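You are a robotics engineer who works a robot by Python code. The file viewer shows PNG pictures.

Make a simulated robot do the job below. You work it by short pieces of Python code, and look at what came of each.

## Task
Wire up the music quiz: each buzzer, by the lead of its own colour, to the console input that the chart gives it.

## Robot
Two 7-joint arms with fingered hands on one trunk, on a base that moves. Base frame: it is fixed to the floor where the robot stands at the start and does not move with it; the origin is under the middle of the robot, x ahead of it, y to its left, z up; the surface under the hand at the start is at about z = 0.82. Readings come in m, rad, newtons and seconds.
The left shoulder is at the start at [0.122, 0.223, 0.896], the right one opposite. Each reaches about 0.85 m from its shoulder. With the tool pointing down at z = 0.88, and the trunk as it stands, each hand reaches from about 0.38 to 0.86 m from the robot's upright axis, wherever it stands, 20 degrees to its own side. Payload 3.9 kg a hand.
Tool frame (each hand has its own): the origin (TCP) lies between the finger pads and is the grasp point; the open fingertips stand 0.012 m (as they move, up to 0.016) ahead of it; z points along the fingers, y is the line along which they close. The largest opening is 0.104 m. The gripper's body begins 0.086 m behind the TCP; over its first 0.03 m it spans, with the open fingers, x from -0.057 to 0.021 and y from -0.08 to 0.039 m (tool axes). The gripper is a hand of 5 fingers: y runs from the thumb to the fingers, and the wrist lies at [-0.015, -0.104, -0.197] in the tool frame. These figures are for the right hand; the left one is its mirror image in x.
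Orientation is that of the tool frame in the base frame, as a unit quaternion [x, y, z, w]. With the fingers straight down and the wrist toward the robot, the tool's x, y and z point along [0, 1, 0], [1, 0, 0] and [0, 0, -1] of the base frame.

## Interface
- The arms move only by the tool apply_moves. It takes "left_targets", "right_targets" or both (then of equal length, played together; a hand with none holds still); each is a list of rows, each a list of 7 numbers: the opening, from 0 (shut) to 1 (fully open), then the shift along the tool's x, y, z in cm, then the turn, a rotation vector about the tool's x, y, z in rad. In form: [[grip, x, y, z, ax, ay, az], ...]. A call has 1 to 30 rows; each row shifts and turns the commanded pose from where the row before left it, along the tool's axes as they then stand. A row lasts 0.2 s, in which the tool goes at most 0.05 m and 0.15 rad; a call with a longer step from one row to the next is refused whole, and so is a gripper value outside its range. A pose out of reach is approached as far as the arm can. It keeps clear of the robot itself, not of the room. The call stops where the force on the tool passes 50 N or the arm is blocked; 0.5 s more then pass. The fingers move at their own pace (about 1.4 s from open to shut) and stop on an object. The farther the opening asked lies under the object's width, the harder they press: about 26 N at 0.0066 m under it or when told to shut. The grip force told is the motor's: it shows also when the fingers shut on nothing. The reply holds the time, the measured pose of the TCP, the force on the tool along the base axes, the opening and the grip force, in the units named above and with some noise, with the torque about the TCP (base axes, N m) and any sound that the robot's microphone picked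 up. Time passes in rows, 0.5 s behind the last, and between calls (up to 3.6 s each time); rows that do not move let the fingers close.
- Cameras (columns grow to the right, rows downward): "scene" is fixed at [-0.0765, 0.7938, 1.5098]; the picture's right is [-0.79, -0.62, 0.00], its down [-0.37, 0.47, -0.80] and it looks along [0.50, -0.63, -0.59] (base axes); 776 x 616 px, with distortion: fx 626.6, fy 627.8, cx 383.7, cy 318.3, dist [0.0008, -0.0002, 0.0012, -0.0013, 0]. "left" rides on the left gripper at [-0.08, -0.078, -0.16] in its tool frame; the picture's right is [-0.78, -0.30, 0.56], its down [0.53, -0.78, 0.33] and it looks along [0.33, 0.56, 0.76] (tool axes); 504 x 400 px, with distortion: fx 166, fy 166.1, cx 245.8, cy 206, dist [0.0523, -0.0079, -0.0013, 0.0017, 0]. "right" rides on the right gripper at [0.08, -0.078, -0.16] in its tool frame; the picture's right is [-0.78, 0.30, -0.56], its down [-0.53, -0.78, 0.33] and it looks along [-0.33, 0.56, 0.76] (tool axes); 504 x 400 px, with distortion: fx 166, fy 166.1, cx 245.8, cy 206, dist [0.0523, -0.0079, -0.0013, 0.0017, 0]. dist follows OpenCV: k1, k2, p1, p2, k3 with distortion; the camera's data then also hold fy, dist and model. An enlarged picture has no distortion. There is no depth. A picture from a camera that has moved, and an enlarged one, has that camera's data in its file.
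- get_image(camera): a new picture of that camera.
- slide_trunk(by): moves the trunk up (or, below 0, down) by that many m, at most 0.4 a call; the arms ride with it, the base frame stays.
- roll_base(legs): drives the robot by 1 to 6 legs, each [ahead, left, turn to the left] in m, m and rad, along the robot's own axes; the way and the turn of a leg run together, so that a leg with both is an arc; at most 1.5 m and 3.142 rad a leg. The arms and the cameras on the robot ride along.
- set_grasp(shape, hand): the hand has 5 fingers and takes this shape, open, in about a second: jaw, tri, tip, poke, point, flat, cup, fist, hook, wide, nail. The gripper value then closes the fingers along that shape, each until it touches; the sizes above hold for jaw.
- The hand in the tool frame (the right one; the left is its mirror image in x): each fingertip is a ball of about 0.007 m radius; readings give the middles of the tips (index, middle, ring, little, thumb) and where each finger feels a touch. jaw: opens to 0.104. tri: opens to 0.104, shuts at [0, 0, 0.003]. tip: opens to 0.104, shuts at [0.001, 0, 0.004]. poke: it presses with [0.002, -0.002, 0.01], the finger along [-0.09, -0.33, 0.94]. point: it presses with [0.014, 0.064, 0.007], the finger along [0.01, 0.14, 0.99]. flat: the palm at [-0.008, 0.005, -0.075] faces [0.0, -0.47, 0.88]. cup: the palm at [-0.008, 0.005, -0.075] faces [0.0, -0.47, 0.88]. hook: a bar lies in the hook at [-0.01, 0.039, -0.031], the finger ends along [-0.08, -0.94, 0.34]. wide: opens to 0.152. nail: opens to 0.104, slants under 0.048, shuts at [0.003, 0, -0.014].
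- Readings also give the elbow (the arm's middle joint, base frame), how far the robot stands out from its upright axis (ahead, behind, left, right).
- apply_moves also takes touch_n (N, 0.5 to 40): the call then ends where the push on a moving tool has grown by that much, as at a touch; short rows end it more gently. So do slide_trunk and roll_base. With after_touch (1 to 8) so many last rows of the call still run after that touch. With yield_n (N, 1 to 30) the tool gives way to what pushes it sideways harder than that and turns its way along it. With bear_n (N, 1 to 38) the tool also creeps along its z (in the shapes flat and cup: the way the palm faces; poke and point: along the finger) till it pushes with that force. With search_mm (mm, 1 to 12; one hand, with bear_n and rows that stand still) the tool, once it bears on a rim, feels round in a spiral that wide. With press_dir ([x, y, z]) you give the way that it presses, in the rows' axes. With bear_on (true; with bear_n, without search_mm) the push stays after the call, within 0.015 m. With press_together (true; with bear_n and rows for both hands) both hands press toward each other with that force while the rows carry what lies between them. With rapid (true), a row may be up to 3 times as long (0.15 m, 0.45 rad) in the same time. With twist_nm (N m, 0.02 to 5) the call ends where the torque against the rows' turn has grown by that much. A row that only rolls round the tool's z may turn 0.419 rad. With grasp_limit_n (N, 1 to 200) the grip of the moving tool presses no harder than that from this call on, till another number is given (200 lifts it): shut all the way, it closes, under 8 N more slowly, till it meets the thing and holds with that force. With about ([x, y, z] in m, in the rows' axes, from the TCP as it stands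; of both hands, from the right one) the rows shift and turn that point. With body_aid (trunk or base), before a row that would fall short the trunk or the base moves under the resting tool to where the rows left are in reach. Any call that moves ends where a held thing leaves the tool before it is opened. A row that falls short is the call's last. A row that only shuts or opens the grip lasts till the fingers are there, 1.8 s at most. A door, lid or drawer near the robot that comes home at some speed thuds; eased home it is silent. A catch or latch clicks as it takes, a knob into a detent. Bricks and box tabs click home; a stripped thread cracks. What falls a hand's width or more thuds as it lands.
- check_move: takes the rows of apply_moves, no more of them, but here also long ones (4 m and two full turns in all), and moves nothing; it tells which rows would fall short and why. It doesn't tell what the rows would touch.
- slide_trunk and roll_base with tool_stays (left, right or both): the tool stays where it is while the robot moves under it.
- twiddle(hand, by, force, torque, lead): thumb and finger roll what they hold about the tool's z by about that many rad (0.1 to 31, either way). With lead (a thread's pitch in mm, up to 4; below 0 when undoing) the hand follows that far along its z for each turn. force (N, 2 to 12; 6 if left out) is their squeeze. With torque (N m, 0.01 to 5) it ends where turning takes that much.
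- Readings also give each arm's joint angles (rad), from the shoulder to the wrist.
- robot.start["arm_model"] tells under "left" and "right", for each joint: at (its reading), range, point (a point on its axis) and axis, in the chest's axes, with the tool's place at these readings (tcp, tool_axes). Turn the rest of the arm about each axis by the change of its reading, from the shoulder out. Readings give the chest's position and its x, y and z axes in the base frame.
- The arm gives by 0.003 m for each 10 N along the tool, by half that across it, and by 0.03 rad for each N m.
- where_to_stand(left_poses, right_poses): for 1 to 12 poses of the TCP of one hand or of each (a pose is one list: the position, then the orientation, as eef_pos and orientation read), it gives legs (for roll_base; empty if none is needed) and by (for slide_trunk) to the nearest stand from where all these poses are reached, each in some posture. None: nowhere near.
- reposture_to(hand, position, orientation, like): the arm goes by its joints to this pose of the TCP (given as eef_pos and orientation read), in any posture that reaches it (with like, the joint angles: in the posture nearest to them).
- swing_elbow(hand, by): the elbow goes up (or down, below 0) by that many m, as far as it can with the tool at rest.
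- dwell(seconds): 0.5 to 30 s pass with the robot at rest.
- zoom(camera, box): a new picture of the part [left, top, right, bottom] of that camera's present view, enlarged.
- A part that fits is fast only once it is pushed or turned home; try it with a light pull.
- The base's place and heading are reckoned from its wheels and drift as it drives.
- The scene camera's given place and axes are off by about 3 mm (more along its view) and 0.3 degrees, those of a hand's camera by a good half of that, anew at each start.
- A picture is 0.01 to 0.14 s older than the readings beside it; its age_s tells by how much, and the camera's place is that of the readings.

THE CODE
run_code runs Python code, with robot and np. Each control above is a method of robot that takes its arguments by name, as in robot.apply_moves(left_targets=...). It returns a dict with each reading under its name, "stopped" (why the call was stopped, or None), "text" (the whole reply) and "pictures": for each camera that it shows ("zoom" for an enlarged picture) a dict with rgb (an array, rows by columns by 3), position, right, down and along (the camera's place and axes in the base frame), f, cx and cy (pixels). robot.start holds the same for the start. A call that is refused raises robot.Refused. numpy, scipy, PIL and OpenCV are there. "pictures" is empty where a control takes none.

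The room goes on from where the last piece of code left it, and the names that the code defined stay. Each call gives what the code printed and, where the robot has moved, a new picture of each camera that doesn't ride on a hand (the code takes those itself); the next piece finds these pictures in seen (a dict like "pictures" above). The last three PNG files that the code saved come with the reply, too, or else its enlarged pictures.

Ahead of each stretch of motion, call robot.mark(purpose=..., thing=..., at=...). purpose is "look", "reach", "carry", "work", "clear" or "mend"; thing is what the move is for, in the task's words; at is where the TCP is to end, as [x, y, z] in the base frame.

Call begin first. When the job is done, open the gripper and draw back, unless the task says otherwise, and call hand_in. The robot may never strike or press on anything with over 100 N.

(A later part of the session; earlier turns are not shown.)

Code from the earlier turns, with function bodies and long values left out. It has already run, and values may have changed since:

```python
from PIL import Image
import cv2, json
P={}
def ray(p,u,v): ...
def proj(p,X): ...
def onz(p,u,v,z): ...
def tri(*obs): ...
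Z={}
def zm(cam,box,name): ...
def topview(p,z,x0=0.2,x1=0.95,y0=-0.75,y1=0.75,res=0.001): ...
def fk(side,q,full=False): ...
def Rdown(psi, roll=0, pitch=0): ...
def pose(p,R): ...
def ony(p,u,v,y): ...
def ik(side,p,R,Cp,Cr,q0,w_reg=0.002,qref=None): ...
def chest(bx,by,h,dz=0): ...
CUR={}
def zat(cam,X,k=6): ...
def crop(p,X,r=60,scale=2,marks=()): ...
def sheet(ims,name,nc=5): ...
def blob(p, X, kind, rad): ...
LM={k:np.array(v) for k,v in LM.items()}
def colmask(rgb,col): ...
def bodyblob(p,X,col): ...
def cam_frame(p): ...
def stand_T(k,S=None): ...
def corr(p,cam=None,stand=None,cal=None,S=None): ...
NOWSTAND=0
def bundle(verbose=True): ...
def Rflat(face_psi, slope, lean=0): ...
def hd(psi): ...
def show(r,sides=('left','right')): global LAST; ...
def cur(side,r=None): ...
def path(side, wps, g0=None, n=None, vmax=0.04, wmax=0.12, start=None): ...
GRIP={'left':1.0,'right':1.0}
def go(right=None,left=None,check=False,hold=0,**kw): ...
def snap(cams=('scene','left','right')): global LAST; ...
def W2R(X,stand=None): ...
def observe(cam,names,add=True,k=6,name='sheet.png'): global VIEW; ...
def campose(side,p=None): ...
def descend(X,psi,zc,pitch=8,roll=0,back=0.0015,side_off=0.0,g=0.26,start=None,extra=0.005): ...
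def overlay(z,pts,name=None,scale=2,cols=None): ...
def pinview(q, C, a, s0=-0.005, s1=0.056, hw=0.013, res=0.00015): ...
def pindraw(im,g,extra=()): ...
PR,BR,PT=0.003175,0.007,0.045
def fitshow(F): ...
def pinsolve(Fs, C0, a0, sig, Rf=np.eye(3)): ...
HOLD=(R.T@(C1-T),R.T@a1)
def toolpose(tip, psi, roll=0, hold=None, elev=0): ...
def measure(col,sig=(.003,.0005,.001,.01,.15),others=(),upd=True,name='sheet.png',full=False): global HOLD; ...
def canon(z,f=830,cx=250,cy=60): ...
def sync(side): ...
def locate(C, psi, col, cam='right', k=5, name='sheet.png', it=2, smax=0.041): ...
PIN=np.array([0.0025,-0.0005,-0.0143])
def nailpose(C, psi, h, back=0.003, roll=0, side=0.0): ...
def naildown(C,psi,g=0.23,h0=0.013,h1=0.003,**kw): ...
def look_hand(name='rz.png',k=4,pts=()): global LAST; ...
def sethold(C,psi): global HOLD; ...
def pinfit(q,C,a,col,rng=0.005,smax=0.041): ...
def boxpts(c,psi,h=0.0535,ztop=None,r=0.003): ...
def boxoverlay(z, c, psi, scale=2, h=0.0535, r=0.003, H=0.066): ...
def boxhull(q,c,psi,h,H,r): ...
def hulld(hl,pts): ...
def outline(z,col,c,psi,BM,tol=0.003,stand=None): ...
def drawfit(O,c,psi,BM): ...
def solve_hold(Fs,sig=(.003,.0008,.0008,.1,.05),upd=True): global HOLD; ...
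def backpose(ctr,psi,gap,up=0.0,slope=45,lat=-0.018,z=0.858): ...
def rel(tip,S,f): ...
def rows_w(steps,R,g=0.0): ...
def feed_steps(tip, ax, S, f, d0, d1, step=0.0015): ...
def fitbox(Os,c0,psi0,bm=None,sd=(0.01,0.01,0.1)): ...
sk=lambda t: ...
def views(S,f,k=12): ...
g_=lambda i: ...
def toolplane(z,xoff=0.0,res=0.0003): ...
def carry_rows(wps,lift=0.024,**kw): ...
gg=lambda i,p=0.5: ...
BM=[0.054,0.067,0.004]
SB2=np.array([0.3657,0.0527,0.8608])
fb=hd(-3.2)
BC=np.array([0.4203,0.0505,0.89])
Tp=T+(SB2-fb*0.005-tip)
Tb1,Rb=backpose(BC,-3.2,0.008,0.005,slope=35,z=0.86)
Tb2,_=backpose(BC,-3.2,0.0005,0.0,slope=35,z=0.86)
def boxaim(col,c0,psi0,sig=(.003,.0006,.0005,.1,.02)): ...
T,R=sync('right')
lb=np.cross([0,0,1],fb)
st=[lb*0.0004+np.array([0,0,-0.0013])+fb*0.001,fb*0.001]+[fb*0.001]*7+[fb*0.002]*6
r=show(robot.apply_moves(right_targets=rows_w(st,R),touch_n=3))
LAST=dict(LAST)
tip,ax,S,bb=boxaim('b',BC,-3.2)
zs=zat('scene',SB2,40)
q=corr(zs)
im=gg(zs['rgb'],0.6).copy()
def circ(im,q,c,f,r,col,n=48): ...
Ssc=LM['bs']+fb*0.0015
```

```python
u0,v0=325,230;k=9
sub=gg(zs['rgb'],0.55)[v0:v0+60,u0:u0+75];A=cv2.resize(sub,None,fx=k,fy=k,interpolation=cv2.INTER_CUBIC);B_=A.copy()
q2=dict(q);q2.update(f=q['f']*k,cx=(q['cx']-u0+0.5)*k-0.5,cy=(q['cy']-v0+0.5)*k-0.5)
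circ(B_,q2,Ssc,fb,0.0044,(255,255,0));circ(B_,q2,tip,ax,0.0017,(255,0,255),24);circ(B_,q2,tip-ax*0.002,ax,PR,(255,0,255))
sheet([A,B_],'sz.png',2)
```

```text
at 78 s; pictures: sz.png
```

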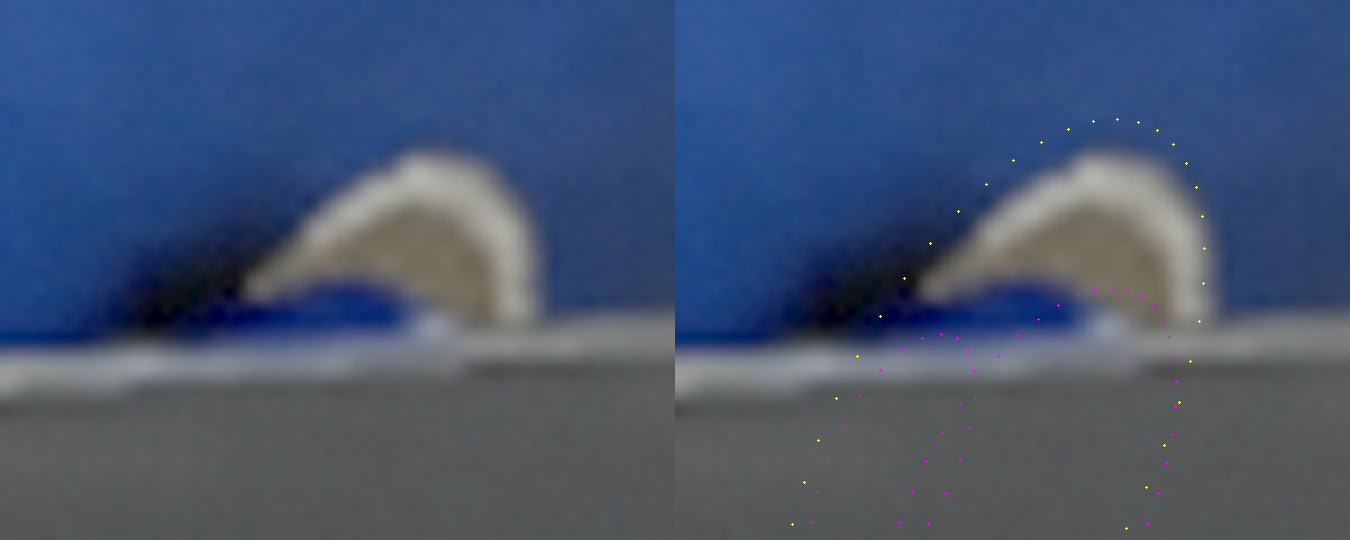

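```python
T,R=sync('right')
robot.mark(purpose='mend',thing='blue lead',at=[float(x) for x in T+fb*0.03])
st=[-fb*0.0012-lb*0.0006,-lb*0.0014+np.array([0,0,-0.0007]),np.zeros(3)]+[fb*0.001]*6+[fb*0.002]*6
r=show(robot.apply_moves(right_targets=rows_w(st,R),touch_n=3))
LAST=dict(LAST);print(r['right_fingertips'],rel(sync('right')[0],T,fb)*1e3)
zs,zr=views(SB2,fb)
```

```text
t 80.8 stopped: stopped in row 14 (right hand): the force on the tool changed by as much as was asked; the commanded pose now lies on the row's line, as far along as the tool got
left [0.4235 0.0974 0.9212] x [ 0.032  0.57  -0.821] z [-0.923 -0.299 -0.244] F [0.7, 0.7, 0.0] T [0.02, -0.04, 0.06] w 0.0001 gf 0.0 q [1.553, 0.679, -1.527, 1.337, 2.51, -1.501, 0.262] el [0.3129, 0.4131, 1.034]
right [0.3226 0.0529 0.8455] x [ 0.999 -0.044 -0.008] z [-0.008  0.004 -1.   ] F [-0.5, 0.6, 0.4] T [0.0, 0.0, -0.01] w 0.0091 gf 6.5 q [1.812, -0.208, -1.759, 1.623, -1.286, 1.969, 0.3] el [0.362, -0.1369, 1.1062]
left_touch: [-, [0.0107, 0.1043, -0.014], -, -, -] | right_touch: [[0.0046, 0.0057, -0.0139], -, -, -, [0.0029, -0.0078, -0.0152]] | right joints allow a turn about the tool's z of: [2.967, -2.967] | robot x, y, heading: [-0.003, -0.0027, 0.004] | chest position: [0.0113, 0.0035, 1.0824] | stopped in row 14 (right hand): the force on the tool changed by as much as was asked; the commanded pose now lies on the row's line, as far along as the tool got
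[[0.0044, 0.0094, -0.0152], [-0.009, -0.0021, -0.0589], [-0.0247, -0.0041, -0.0658], [-0.0366, -0.0051, -0.0704], [0.0032, -0.0137, -0.0146]] [ 8.2927 -2.1926 -1.0186]
at 81 s; pictures: scene, views.png
```

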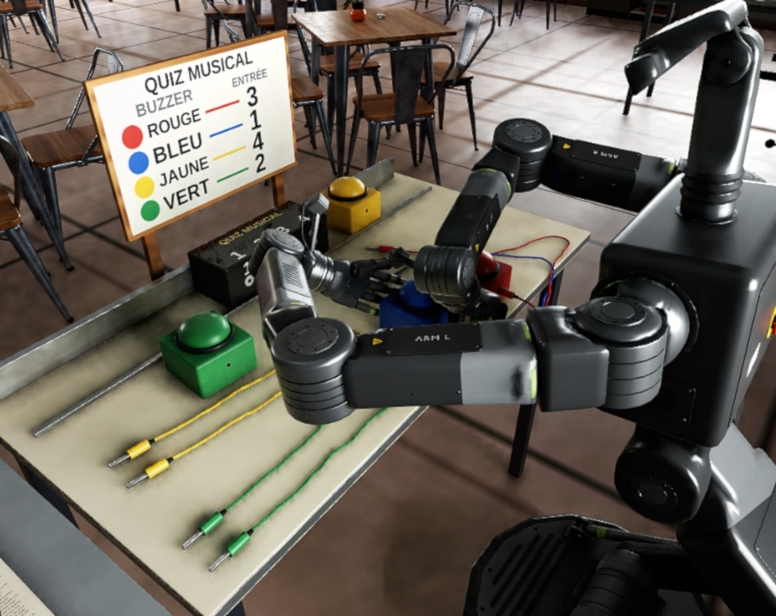

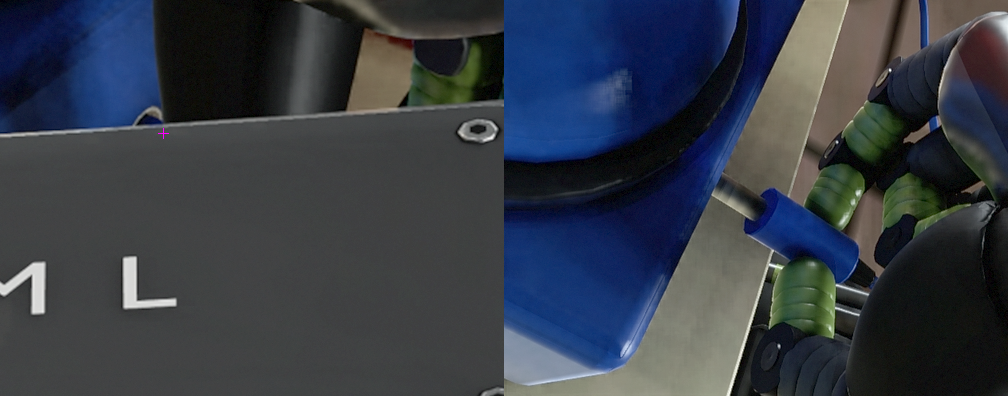

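```python
Fs=measure('b',sig=(.003,.0006,.0005,.1,.02),upd=False)
T,R=campose('right');C=T+R@HOLD[0];a=R@HOLD[1]
F=pinfit(Fs[0]['q'],C,a,'b',smax=0.028);tip,ax=solve_hold([F],sig=(.003,.0006,.0005,.1,.02))
zb=zat('right',BC-fb*0.02,1.6);O=outline(zb,'b',BC+fb*0.002,-3.2,BM,0.004);bb=fitbox([O],BC+fb*0.002,-3.2,bm=BM);S=np.r_[(bb[0]-hd(bb[1])*BM[0])[:2],0.8608]
print(bb,'tip',rel(tip,S,hd(bb[1]))*1e3,'body',rel(tip-ax*0.045,S,hd(bb[1]))*1e3)
sheet([fitshow(F),drawfit(O,bb[0],bb[1],BM)],'sheet.png',2)
```

```text
right t0 0.85 k 0.4 sb 15.53 n(tool) [-0.    0.89 -0.46]
hold [ 0.0081 -0.0025 -0.0152] [ 0.9999  0.0166 -0.0012] tip(tool) [ 0.0531 -0.0017 -0.0153] tip(world) [0.3764 0.0521 0.8602] axis [ 0.9982 -0.0598 -0.0042]
hold [ 0.0081 -0.0024 -0.0153] [ 0.9999  0.0135 -0.0012] tip(tool) [ 0.0531 -0.0018 -0.0153] tip(world) [0.3764 0.0522 0.8602] yaw,elev [-3.2 -0.2]
(array([0.4212, 0.0505, 0.89  ]), np.float64(-3.212092190766959), np.float64(0.16282610705612213)) tip [ 9.2057 -0.7555 -0.5526] body [-35.7939  -0.7258  -0.3592]
at 81 s; pictures: sheet.png
```

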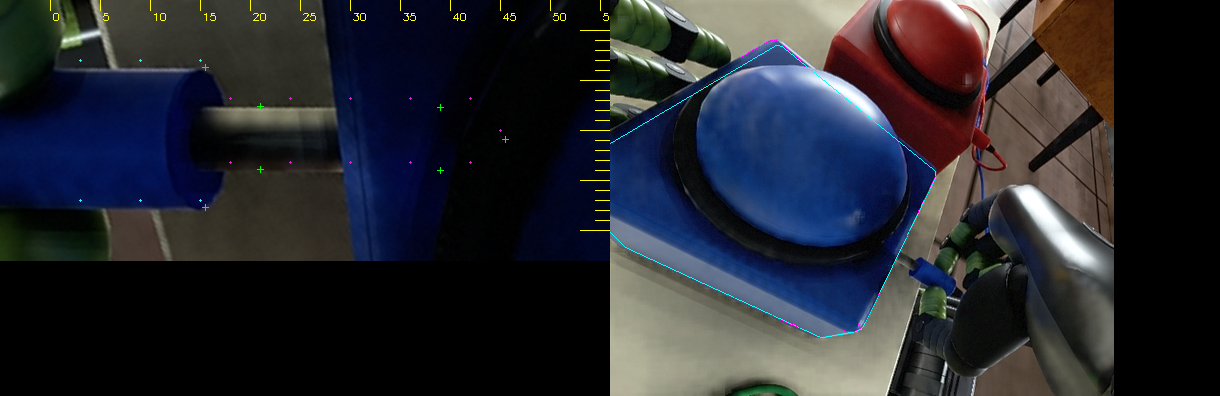

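```python
T0,R=sync('right');Tl0,Rl=sync('left')
robot.mark(purpose='work',thing='blue lead',at=[float(x) for x in T0+fb*0.021])
n=17
r=show(robot.apply_moves(right_targets=rows_w([fb*0.0014]*n,R),left_targets=rows_w([-fb*0.0009]*n,Rl,1.0),touch_n=18,grasp_limit_n=16))
LAST=dict(LAST);print(r['right_fingertips'],rel(sync('right')[0],T0,fb)*1e3,rel(sync('left')[0],Tl0,fb)*1e3)
zs,zr=views(SB2,fb)
```

```text
t 84.7 stopped: None
left [0.4183 0.101  0.921 ] x [ 0.037  0.569 -0.821] z [-0.901 -0.337 -0.274] F [18.6, -1.2, -1.7] T [-0.01, -0.89, 0.99] w 0.0001 gf 0.0 q [1.552, 0.731, -1.515, 1.415, 2.491, -1.435, 0.284] el [0.3053, 0.4278, 1.0397]
right [0.3413 0.0527 0.8455] x [ 0.999 -0.042 -0.01 ] z [-0.01   0.004 -1.   ] F [-15.8, 2.2, 3.0] T [0.0, -0.21, -0.02] w 0.0081 gf 16.5 q [1.815, -0.199, -1.77, 1.574, -1.311, 1.976, 0.232] el [0.3631, -0.1376, 1.1098]
left_touch: [[-0.012, 0.0947, -0.0207], [0.0109, 0.1049, -0.0167], [0.0323, 0.0958, -0.0197], [0.0552, 0.0718, -0.0308], -] | right_touch: [[0.0024, 0.0061, -0.0138], -, -, -, [0.0001, -0.0086, -0.0144]] | left joints allow a turn about the tool's z of: [1.396, -1.92] | right joints allow a turn about the tool's z of: [3.84, -2.967] | robot x, y, heading: [-0.003, -0.0027, 0.004] | chest position: [0.0114, 0.0034, 1.0824]
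[[0.0044, 0.0094, -0.0152], [-0.009, -0.0021, -0.0589], [-0.0247, -0.0041, -0.0658], [-0.0366, -0.0051, -0.0704], [-0.0002, -0.0138, -0.0158]] [18.1444  0.4039  0.702 ] [-4.9873  1.1278  0.8228]
at 85 s; pictures: scene, views.png
```

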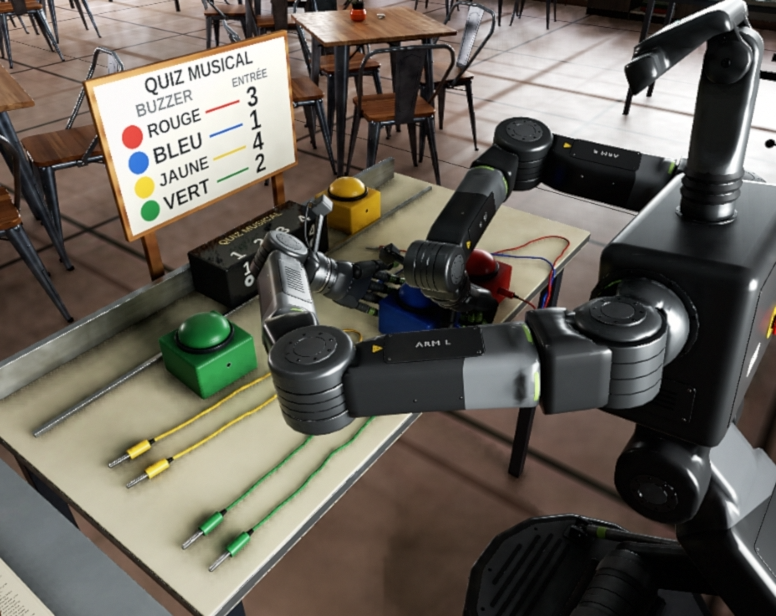

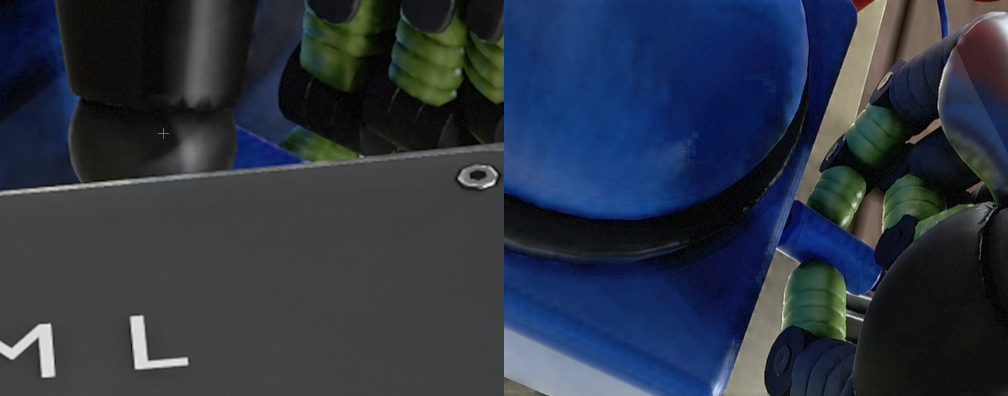

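```python
T,R=campose('right')
zb=zat('right',BC-fb*0.02,1.6);O=outline(zb,'b',BC+fb*0.002,-3.2,BM,0.006);bb=fitbox([O],BC+fb*0.002,-3.2,bm=BM);S=np.r_[(bb[0]-hd(bb[1])*BM[0])[:2],0.8605];print(bb,S)
f=hd(bb[1]);zr=zat('right',S-f*0.02,5)
im,n,g=pinview(corr(zr),S-f*0.045,f);A=pindraw(gg(im,0.6),g)
sheet([A,drawfit(O,bb[0],bb[1],BM)],'sheet.png',2)
print(rel(T,S,f)*1e3)
```

```text
(array([0.4216, 0.0518, 0.89  ]), np.float64(-1.4084057306509614), np.float64(0.36278699009936793)) [0.3676 0.0531 0.8605]
[-26.18    -1.6828 -14.5636]
at 85 s; pictures: sheet.png
```

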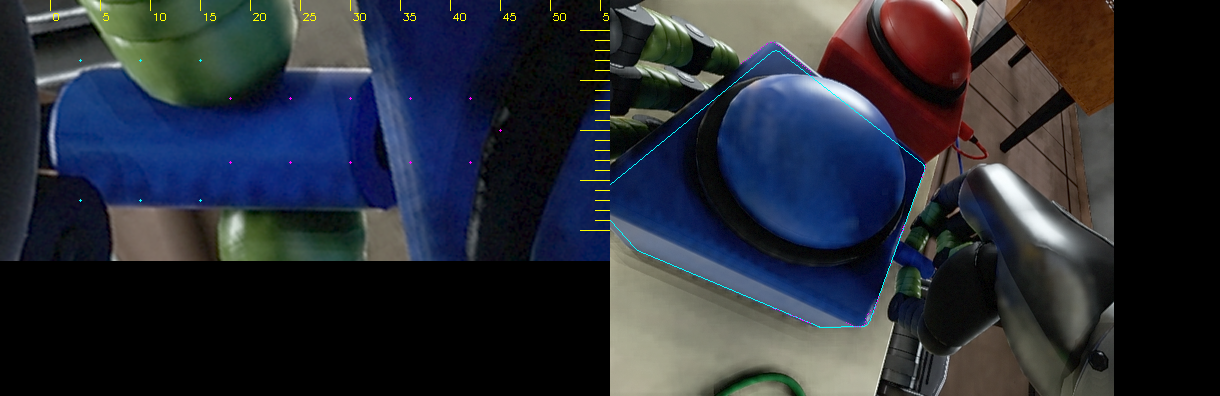

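```python
T0,R=sync('right');Tl0,Rl=sync('left')
robot.mark(purpose='mend',thing='blue lead',at=[float(x) for x in T0-fb*0.011])
r=show(robot.apply_moves(right_targets=rows_w([-fb*0.002,-fb*0.002,fb*0,fb*0,fb*0],R),left_targets=rows_w([fb*0.005,fb*0.005,fb*0.002,fb*0,fb*0],Rl,1.0)))
LAST=dict(LAST);print(r['right_fingertips'],rel(sync('right')[0],T0,fb)*1e3,rel(sync('left')[0],Tl0,fb)*1e3)
zb=zat('right',BC-fb*0.02,1.6);O=outline(zb,'b',BC+fb*0.002,-3.2,BM,0.006);bb=fitbox([O],BC+fb*0.002,-3.2,bm=BM);S=np.r_[(bb[0]-hd(bb[1])*BM[0])[:2],0.8605];print(bb,S)
f=hd(bb[1]);zr=zat('right',S-f*0.02,5)
im,n,g=pinview(corr(zr),S-f*0.045,f);A=pindraw(gg(im,0.6),g)
sheet([A,drawfit(O,bb[0],bb[1],BM)],'sheet.png',2)
```

```text
t 86.3 stopped: None
left [0.4242 0.0985 0.9217] x [ 0.032  0.57  -0.821] z [-0.912 -0.319 -0.256] F [7.9, -0.4, -1.0] T [0.01, -0.33, 0.49] w 0.0001 gf 0.0 q [1.548, 0.691, -1.513, 1.353, 2.496, -1.484, 0.274] el [0.3098, 0.4155, 1.0382]
right [0.3403 0.053  0.8461] x [ 0.999 -0.042 -0.008] z [-0.008  0.004 -1.   ] F [-7.6, 2.3, 2.8] T [0.0, -0.11, 0.04] w 0.0081 gf 15.9 q [1.815, -0.197, -1.768, 1.58, -1.311, 1.976, 0.237] el [0.3637, -0.1404, 1.1106]
left_mean force: [8.72, -0.77, -2.12] | left_touch: [[-0.0112, 0.0933, -0.0182], [0.0108, 0.102, -0.0127], [0.0329, 0.093, -0.0165], -, -] | right_mean force: [-7.26, 1.85, 2.96] | right_touch: [[0.0035, 0.0048, -0.0151], -, -, -, [0.0034, -0.0083, -0.015]] | left joints allow a turn about the tool's z of: [1.396, -1.745] | right joints allow a turn about the tool's z of: [3.84, -2.967] | robot x, y, heading: [-0.003, -0.0027, 0.004] | chest position: [0.0113, 0.0036, 1.0824]
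[[0.0044, 0.0094, -0.0152], [-0.009, -0.0021, -0.0589], [-0.0247, -0.0041, -0.0658], [-0.0366, -0.0051, -0.0704], [0.0035, -0.0132, -0.0149]] [ 0.3036  0.8827 -1.7221] [ 7.6556  0.2147 -0.1729]
(array([0.4239, 0.0522, 0.89  ]), np.float64(-2.023318170214056), np.float64(0.16952632567658332)) [0.3699 0.0541 0.8605]
at 86 s; pictures: scene, sheet.png
```

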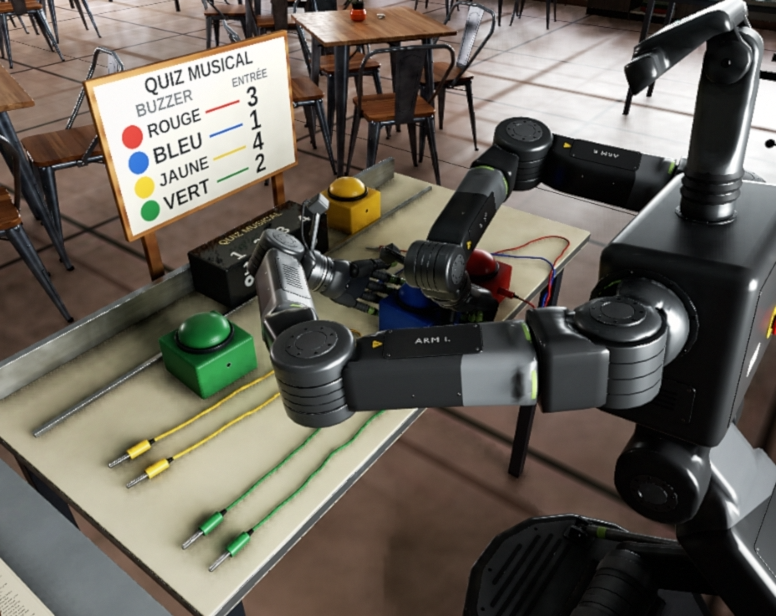

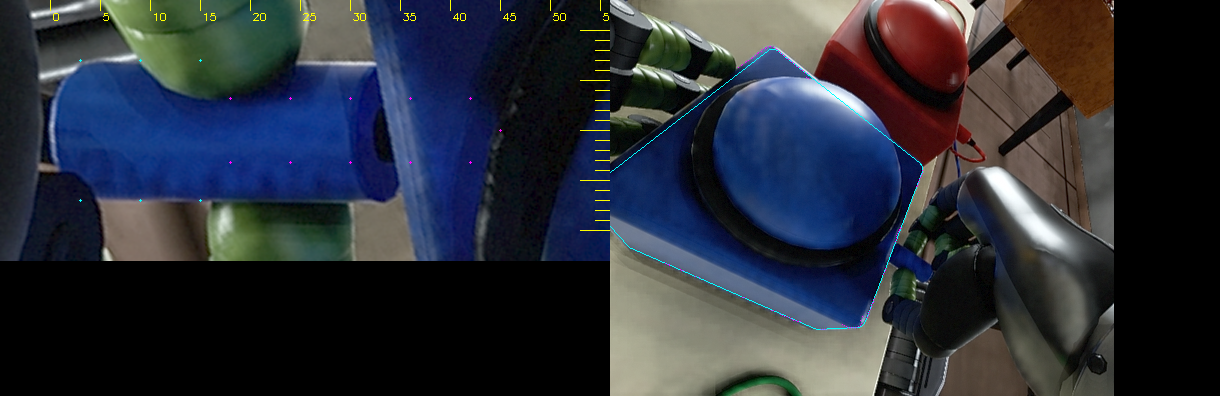

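```python
T0,R=sync('right');Tl0,Rl=sync('left');up=np.array([0,0,1.])
rr=rows_w([-fb*0.002+up*0.0005,up*0.0005],R)+rows_w([fb*0]*3,R,0.19)+rows_w([-fb*0.005+lb*0.0005,-fb*0.005,fb*0],R,0.19)
ll=rows_w([fb*0.003,fb*0.002]+[fb*0]*6,Rl,1.0)
r=show(robot.apply_moves(right_targets=rr,left_targets=ll));GRIP['right']=0.19
LAST=dict(LAST);print(r['right_fingertips'],rel(sync('right')[0],T0,fb)*1e3,rel(sync('left')[0],Tl0,fb)*1e3)
def sockview(col,c0,psi0,name='sheet.png'):
    T,R=campose('right');Rw,tw=stand_T(NOWSTAND);T=Rw@T+tw;R=Rw@R
    zb=zat('right',W2R(c0-hd(psi0)*0.02),1.6);O=outline(zb,col,c0,psi0,BM,0.006);bb=fitbox([O],c0,psi0,bm=BM);S=np.r_[(bb[0]-hd(bb[1])*BM[0])[:2],0.8608];print(bb,S)
    f=hd(bb[1]);zr=zat('right',W2R(S-f*0.02),5)
    im,n,g=pinview(corr(zr),S-f*0.045,f);A=pindraw(gg(im,0.6),g)
    sheet([A,gg(zr['rgb'],0.7)],name,2);print('pinch rel. socket',(rel(T+R@PIN,S,f)*1e3).round(1));return S,bb
S,bb=sockview('b',BC+fb*0.002,-2.5)
```

```text
t 89.1 stopped: None
left [0.4251 0.0975 0.9197] x [ 0.034  0.569 -0.822] z [-0.923 -0.298 -0.244] F [0.0, 0.7, 0.4] T [0.0, -0.01, 0.02] w 0.0001 gf 0.0 q [1.546, 0.672, -1.513, 1.325, 2.503, -1.511, 0.265] el [0.3126, 0.4105, 1.036]
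right [0.3321 0.0536 0.8456] x [ 0.999 -0.044 -0.008] z [-0.008  0.004 -1.   ] F [-0.1, -0.9, -0.2] T [-0.03, -0.04, -0.02] w 0.0201 gf 0.1 q [1.812, -0.202, -1.763, 1.604, -1.297, 1.974, 0.274] el [0.3616, -0.1384, 1.1077]
left joints allow a turn about the tool's z of: [1.396, -1.745] | right joints allow a turn about the tool's z of: [2.967, -2.967] | robot x, y, heading: [-0.003, -0.0027, 0.004] | chest position: [0.0113, 0.0034, 1.0824]
[[0.003, 0.0164, -0.0139], [-0.0093, -0.004, -0.0474], [-0.0249, -0.0067, -0.0552], [-0.036, -0.0084, -0.0621], [0.003, -0.0181, -0.0156]] [-10.5874  -1.7487   1.8271] [-0.7076 -1.0486 -0.6224]
(array([0.4224, 0.0498, 0.89  ]), np.float64(-2.448557420995496), np.float64(0.2726482503129035)) [0.3685 0.0521 0.8608]
pinch rel. socket [-34.8  -1.4  -0.5]
at 89 s; pictures: scene, sheet.png
```

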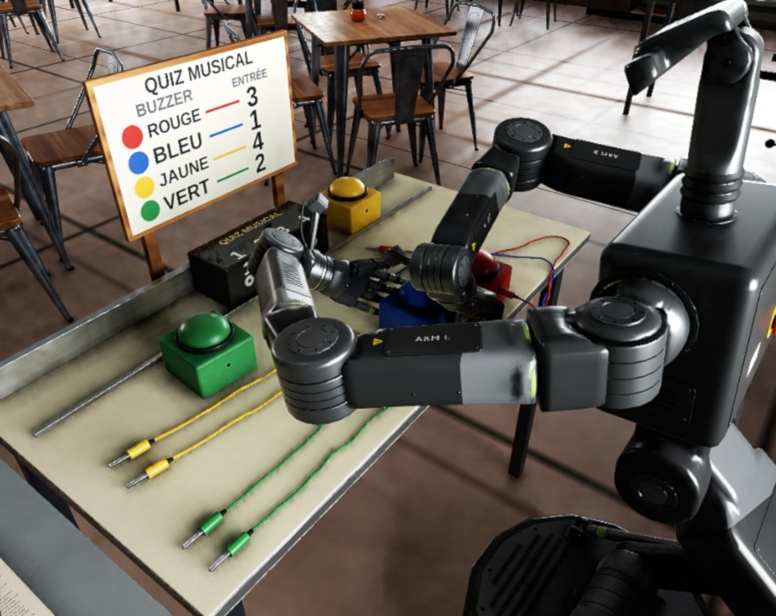

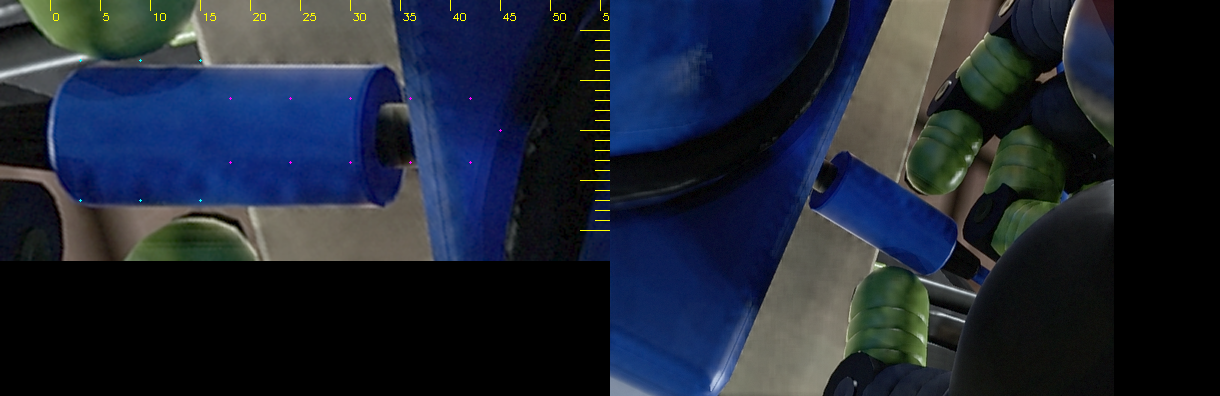

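```python
T0,R=sync('right');fb=hd(-2.6);lb=np.cross([0,0,1],fb)
rr=rows_w([up*0.0012+fb*0.001+lb*0.0003],R,0.19)+rows_w([fb*0]*4,R,0.0)
r=show(robot.apply_moves(right_targets=rr,grasp_limit_n=24));GRIP['right']=0
LAST=dict(LAST);print(r['right_fingertips'],rel(sync('right')[0],T0,fb)*1e3)
S,bb=sockview('b',BC+fb*0.002,-2.5)
```

```text
t 91.0 stopped: None
left [0.4252 0.0976 0.9198] x [ 0.037  0.569 -0.821] z [-0.923 -0.297 -0.247] F [0.4, 0.5, -0.3] T [-0.01, -0.03, 0.02] w 0.0001 gf 0.0 q [1.546, 0.67, -1.513, 1.325, 2.503, -1.511, 0.265] el [0.3126, 0.4105, 1.036]
right [0.3318 0.0526 0.8453] x [ 0.999 -0.046 -0.008] z [-0.008  0.002 -1.   ] F [-0.9, 0.6, 0.3] T [0.02, -0.03, 0.02] w 0.0073 gf 23.6 q [1.813, -0.202, -1.761, 1.602, -1.297, 1.974, 0.272] el [0.3616, -0.1384, 1.1077]
left_mean force: [0.33, -0.13, -0.07] | right_mean force: [-0.81, 0.62, 0.1] | right_touch: [[0.0032, 0.0057, -0.0148], -, -, -, [0.0026, -0.0077, -0.0159]] | right joints allow a turn about the tool's z of: [2.967, -2.967] | robot x, y, heading: [-0.003, -0.0027, 0.004] | chest position: [0.0113, 0.0035, 1.0824]
[[0.003, 0.0104, -0.0137], [-0.0079, -0.004, -0.0563], [-0.026, -0.0069, -0.0624], [-0.0354, -0.0076, -0.0683], [0.0036, -0.0123, -0.016]] [ 1.0879  0.0574 -0.2108]
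(array([0.423 , 0.0501, 0.89  ]), np.float64(-2.3183003586899558), np.float64(0.21122121990683823)) [0.369  0.0523 0.8608]
pinch rel. socket [-34.2  -1.5  -0.7]
at 91 s; pictures: scene, sheet.png
```

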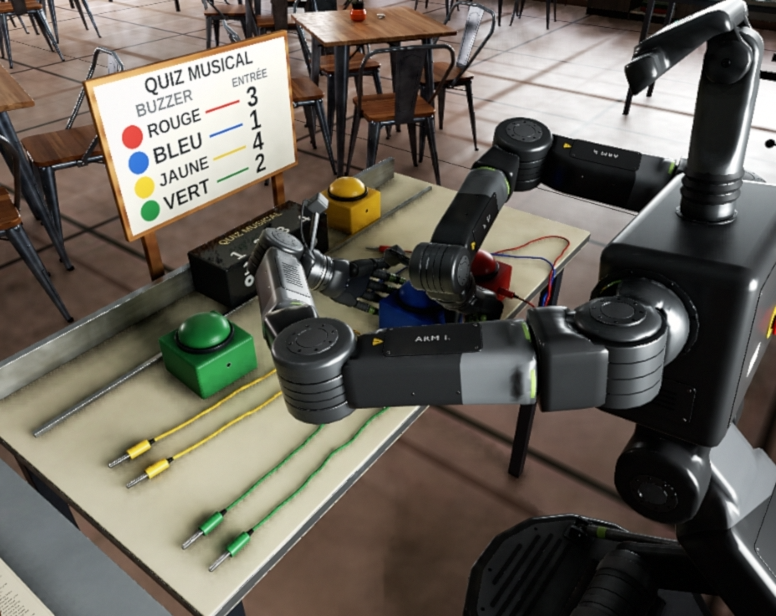

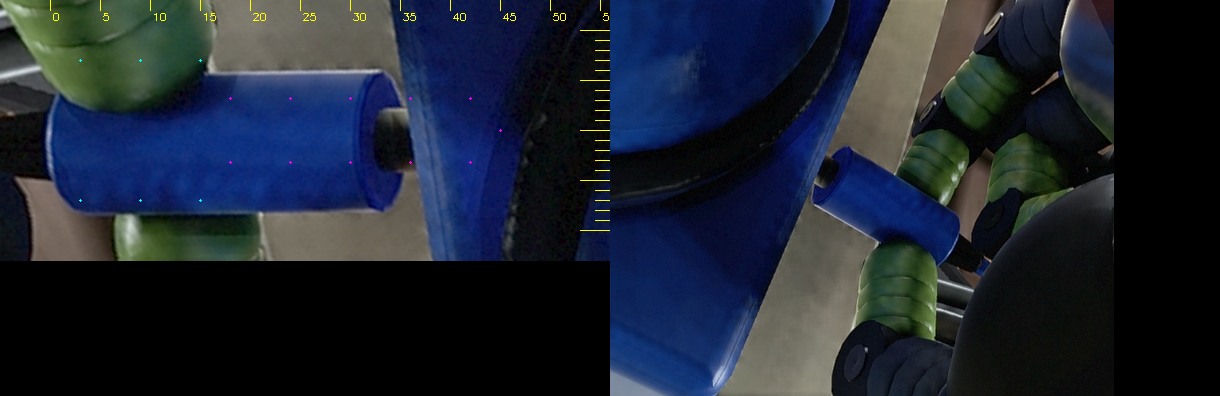

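```python
T0,R=sync('right');Tl0,Rl=sync('left')
robot.mark(purpose='work',thing='blue lead',at=[float(x) for x in T0+fb*0.012])
n=14
r=show(robot.apply_moves(right_targets=rows_w([fb*0.0012+lb*0.00004]*n+[fb*0]*2,R),left_targets=rows_w([-fb*0.0012]*n+[fb*0]*2,Rl,1.0),touch_n=22))
LAST=dict(LAST);print(r['right_fingertips'],rel(sync('right')[0],T0,fb)*1e3,rel(sync('left')[0],Tl0,fb)*1e3)
S,bb=sockview('b',BC+fb*0.002,-2.5)
```

```text
t 94.8 stopped: None
left [0.4164 0.0992 0.9191] x [ 0.032  0.571 -0.821] z [-0.903 -0.336 -0.268] F [15.7, -0.7, -1.8] T [0.04, -0.78, 0.84] w 0.0001 gf 0.1 q [1.539, 0.731, -1.503, 1.421, 2.48, -1.44, 0.293] el [0.3016, 0.426, 1.0345]
right [0.3416 0.0537 0.8461] x [ 0.999 -0.042 -0.01 ] z [-0.01   0.002 -1.   ] F [-16.0, 0.9, 0.3] T [0.02, -0.24, -0.01] w 0.007 gf 24.2 q [1.815, -0.201, -1.768, 1.569, -1.311, 1.977, 0.229] el [0.3628, -0.1396, 1.1069]
left_mean force: [15.93, -1.29, -0.57] | left_touch: [[-0.0122, 0.0947, -0.0206], [0.01, 0.1053, -0.0164], [0.0317, 0.096, -0.0199], [0.0539, 0.0728, -0.0308], -] | right_mean force: [-15.22, 0.37, 0.13] | right_touch: [[0.0028, 0.0055, -0.0152], -, -, -, [0.0018, -0.0069, -0.0158]] | left joints allow a turn about the tool's z of: [1.396, -1.92] | right joints allow a turn about the tool's z of: [3.84, -2.967] | robot x, y, heading: [-0.003, -0.0027, 0.004] | chest position: [0.0115, 0.0032, 1.0824] | heard: snap
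[[0.003, 0.0104, -0.0137], [-0.0073, -0.0024, -0.0592], [-0.025, -0.0051, -0.0653], [-0.0371, -0.0045, -0.0708], [0.0025, -0.0119, -0.0162]] [11.266   0.6495  0.4433] [-8.2466  1.9173 -0.9588]
(array([0.4215, 0.0508, 0.89  ]), np.float64(-2.7115164899994464), np.float64(0.5204961603435442)) [0.3676 0.0534 0.8608]
pinch rel. socket [-21.4  -2.1  -0.2]
at 95 s; pictures: scene, sheet.png
```

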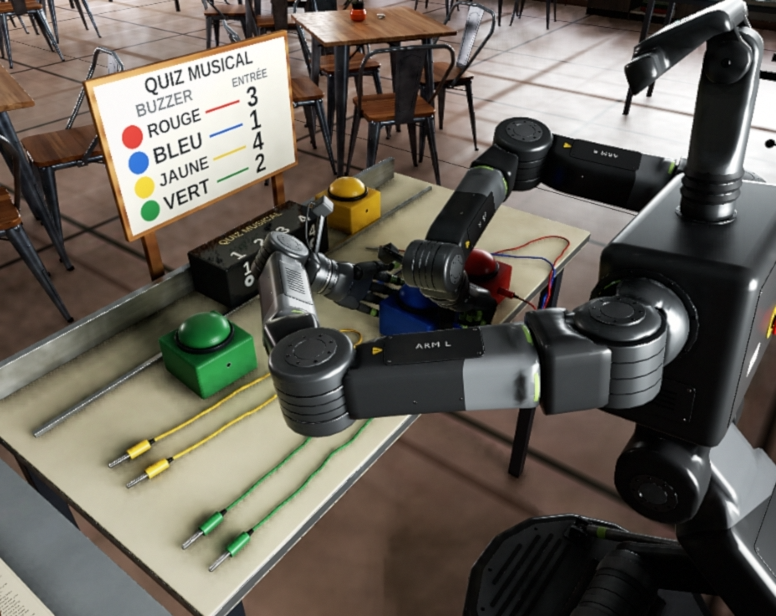

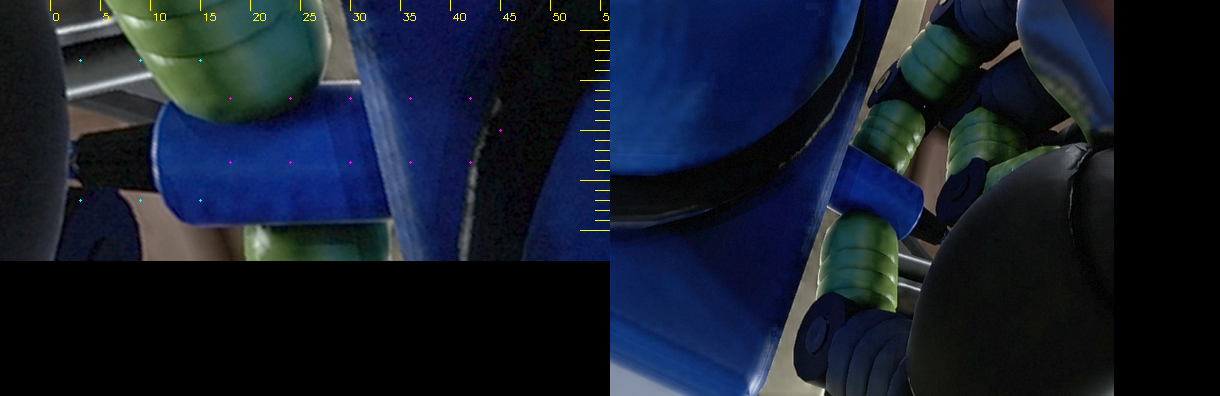

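```python
Image.fromarray(topview(corr(P['left'],'left',0),0.82,0.1,1.3,0.4,1.7,0.002)).save('top.png')
ps=corr(CUR['scene'],'scene')
for zz in (0.2,0.25,0.3):
    print(zz,[np.round(np.r_[onz(ps,u,v,zz)[:2],np.linalg.norm(onz(ps,u,v,zz)[:2])],3).tolist() for u,v in [(466,600),(470,565),(495,533),(540,516),(585,518)]])
print('right front leg foot',onz(ps,516,475,0.0),'left front leg top',onz(corr(Z['b2'],'scene'),445,560,0.78),onz(corr(Z['b2'],'scene'),425,590,0.78))
z=robot.zoom(camera='scene',box=[400,330,776,616])['pictures']['zoom'];Image.fromarray(gg(z['rgb'],0.55)).save('sz.png')
print(LAST['stands out'])
```

```text
0.2 [[0.234, 0.107, 0.258], [0.272, 0.031, 0.273], [0.269, -0.079, 0.28], [0.206, -0.189, 0.28], [0.116, -0.253, 0.278]]
0.25 [[0.222, 0.134, 0.259], [0.258, 0.06, 0.265], [0.256, -0.045, 0.26], [0.195, -0.152, 0.247], [0.109, -0.213, 0.239]]
0.3 [[0.21, 0.16, 0.264], [0.245, 0.089, 0.261], [0.243, -0.012, 0.243], [0.185, -0.114, 0.217], [0.102, -0.173, 0.2]]
right front leg foot [ 0.374  -0.4274  0.    ] left front leg top [0.3117 0.601  0.78  ] [0.3067 0.6209 0.78  ]
[0.609, 0.415, 0.498, 0.286]
at 95 s; pictures: top.png, sz.png
```

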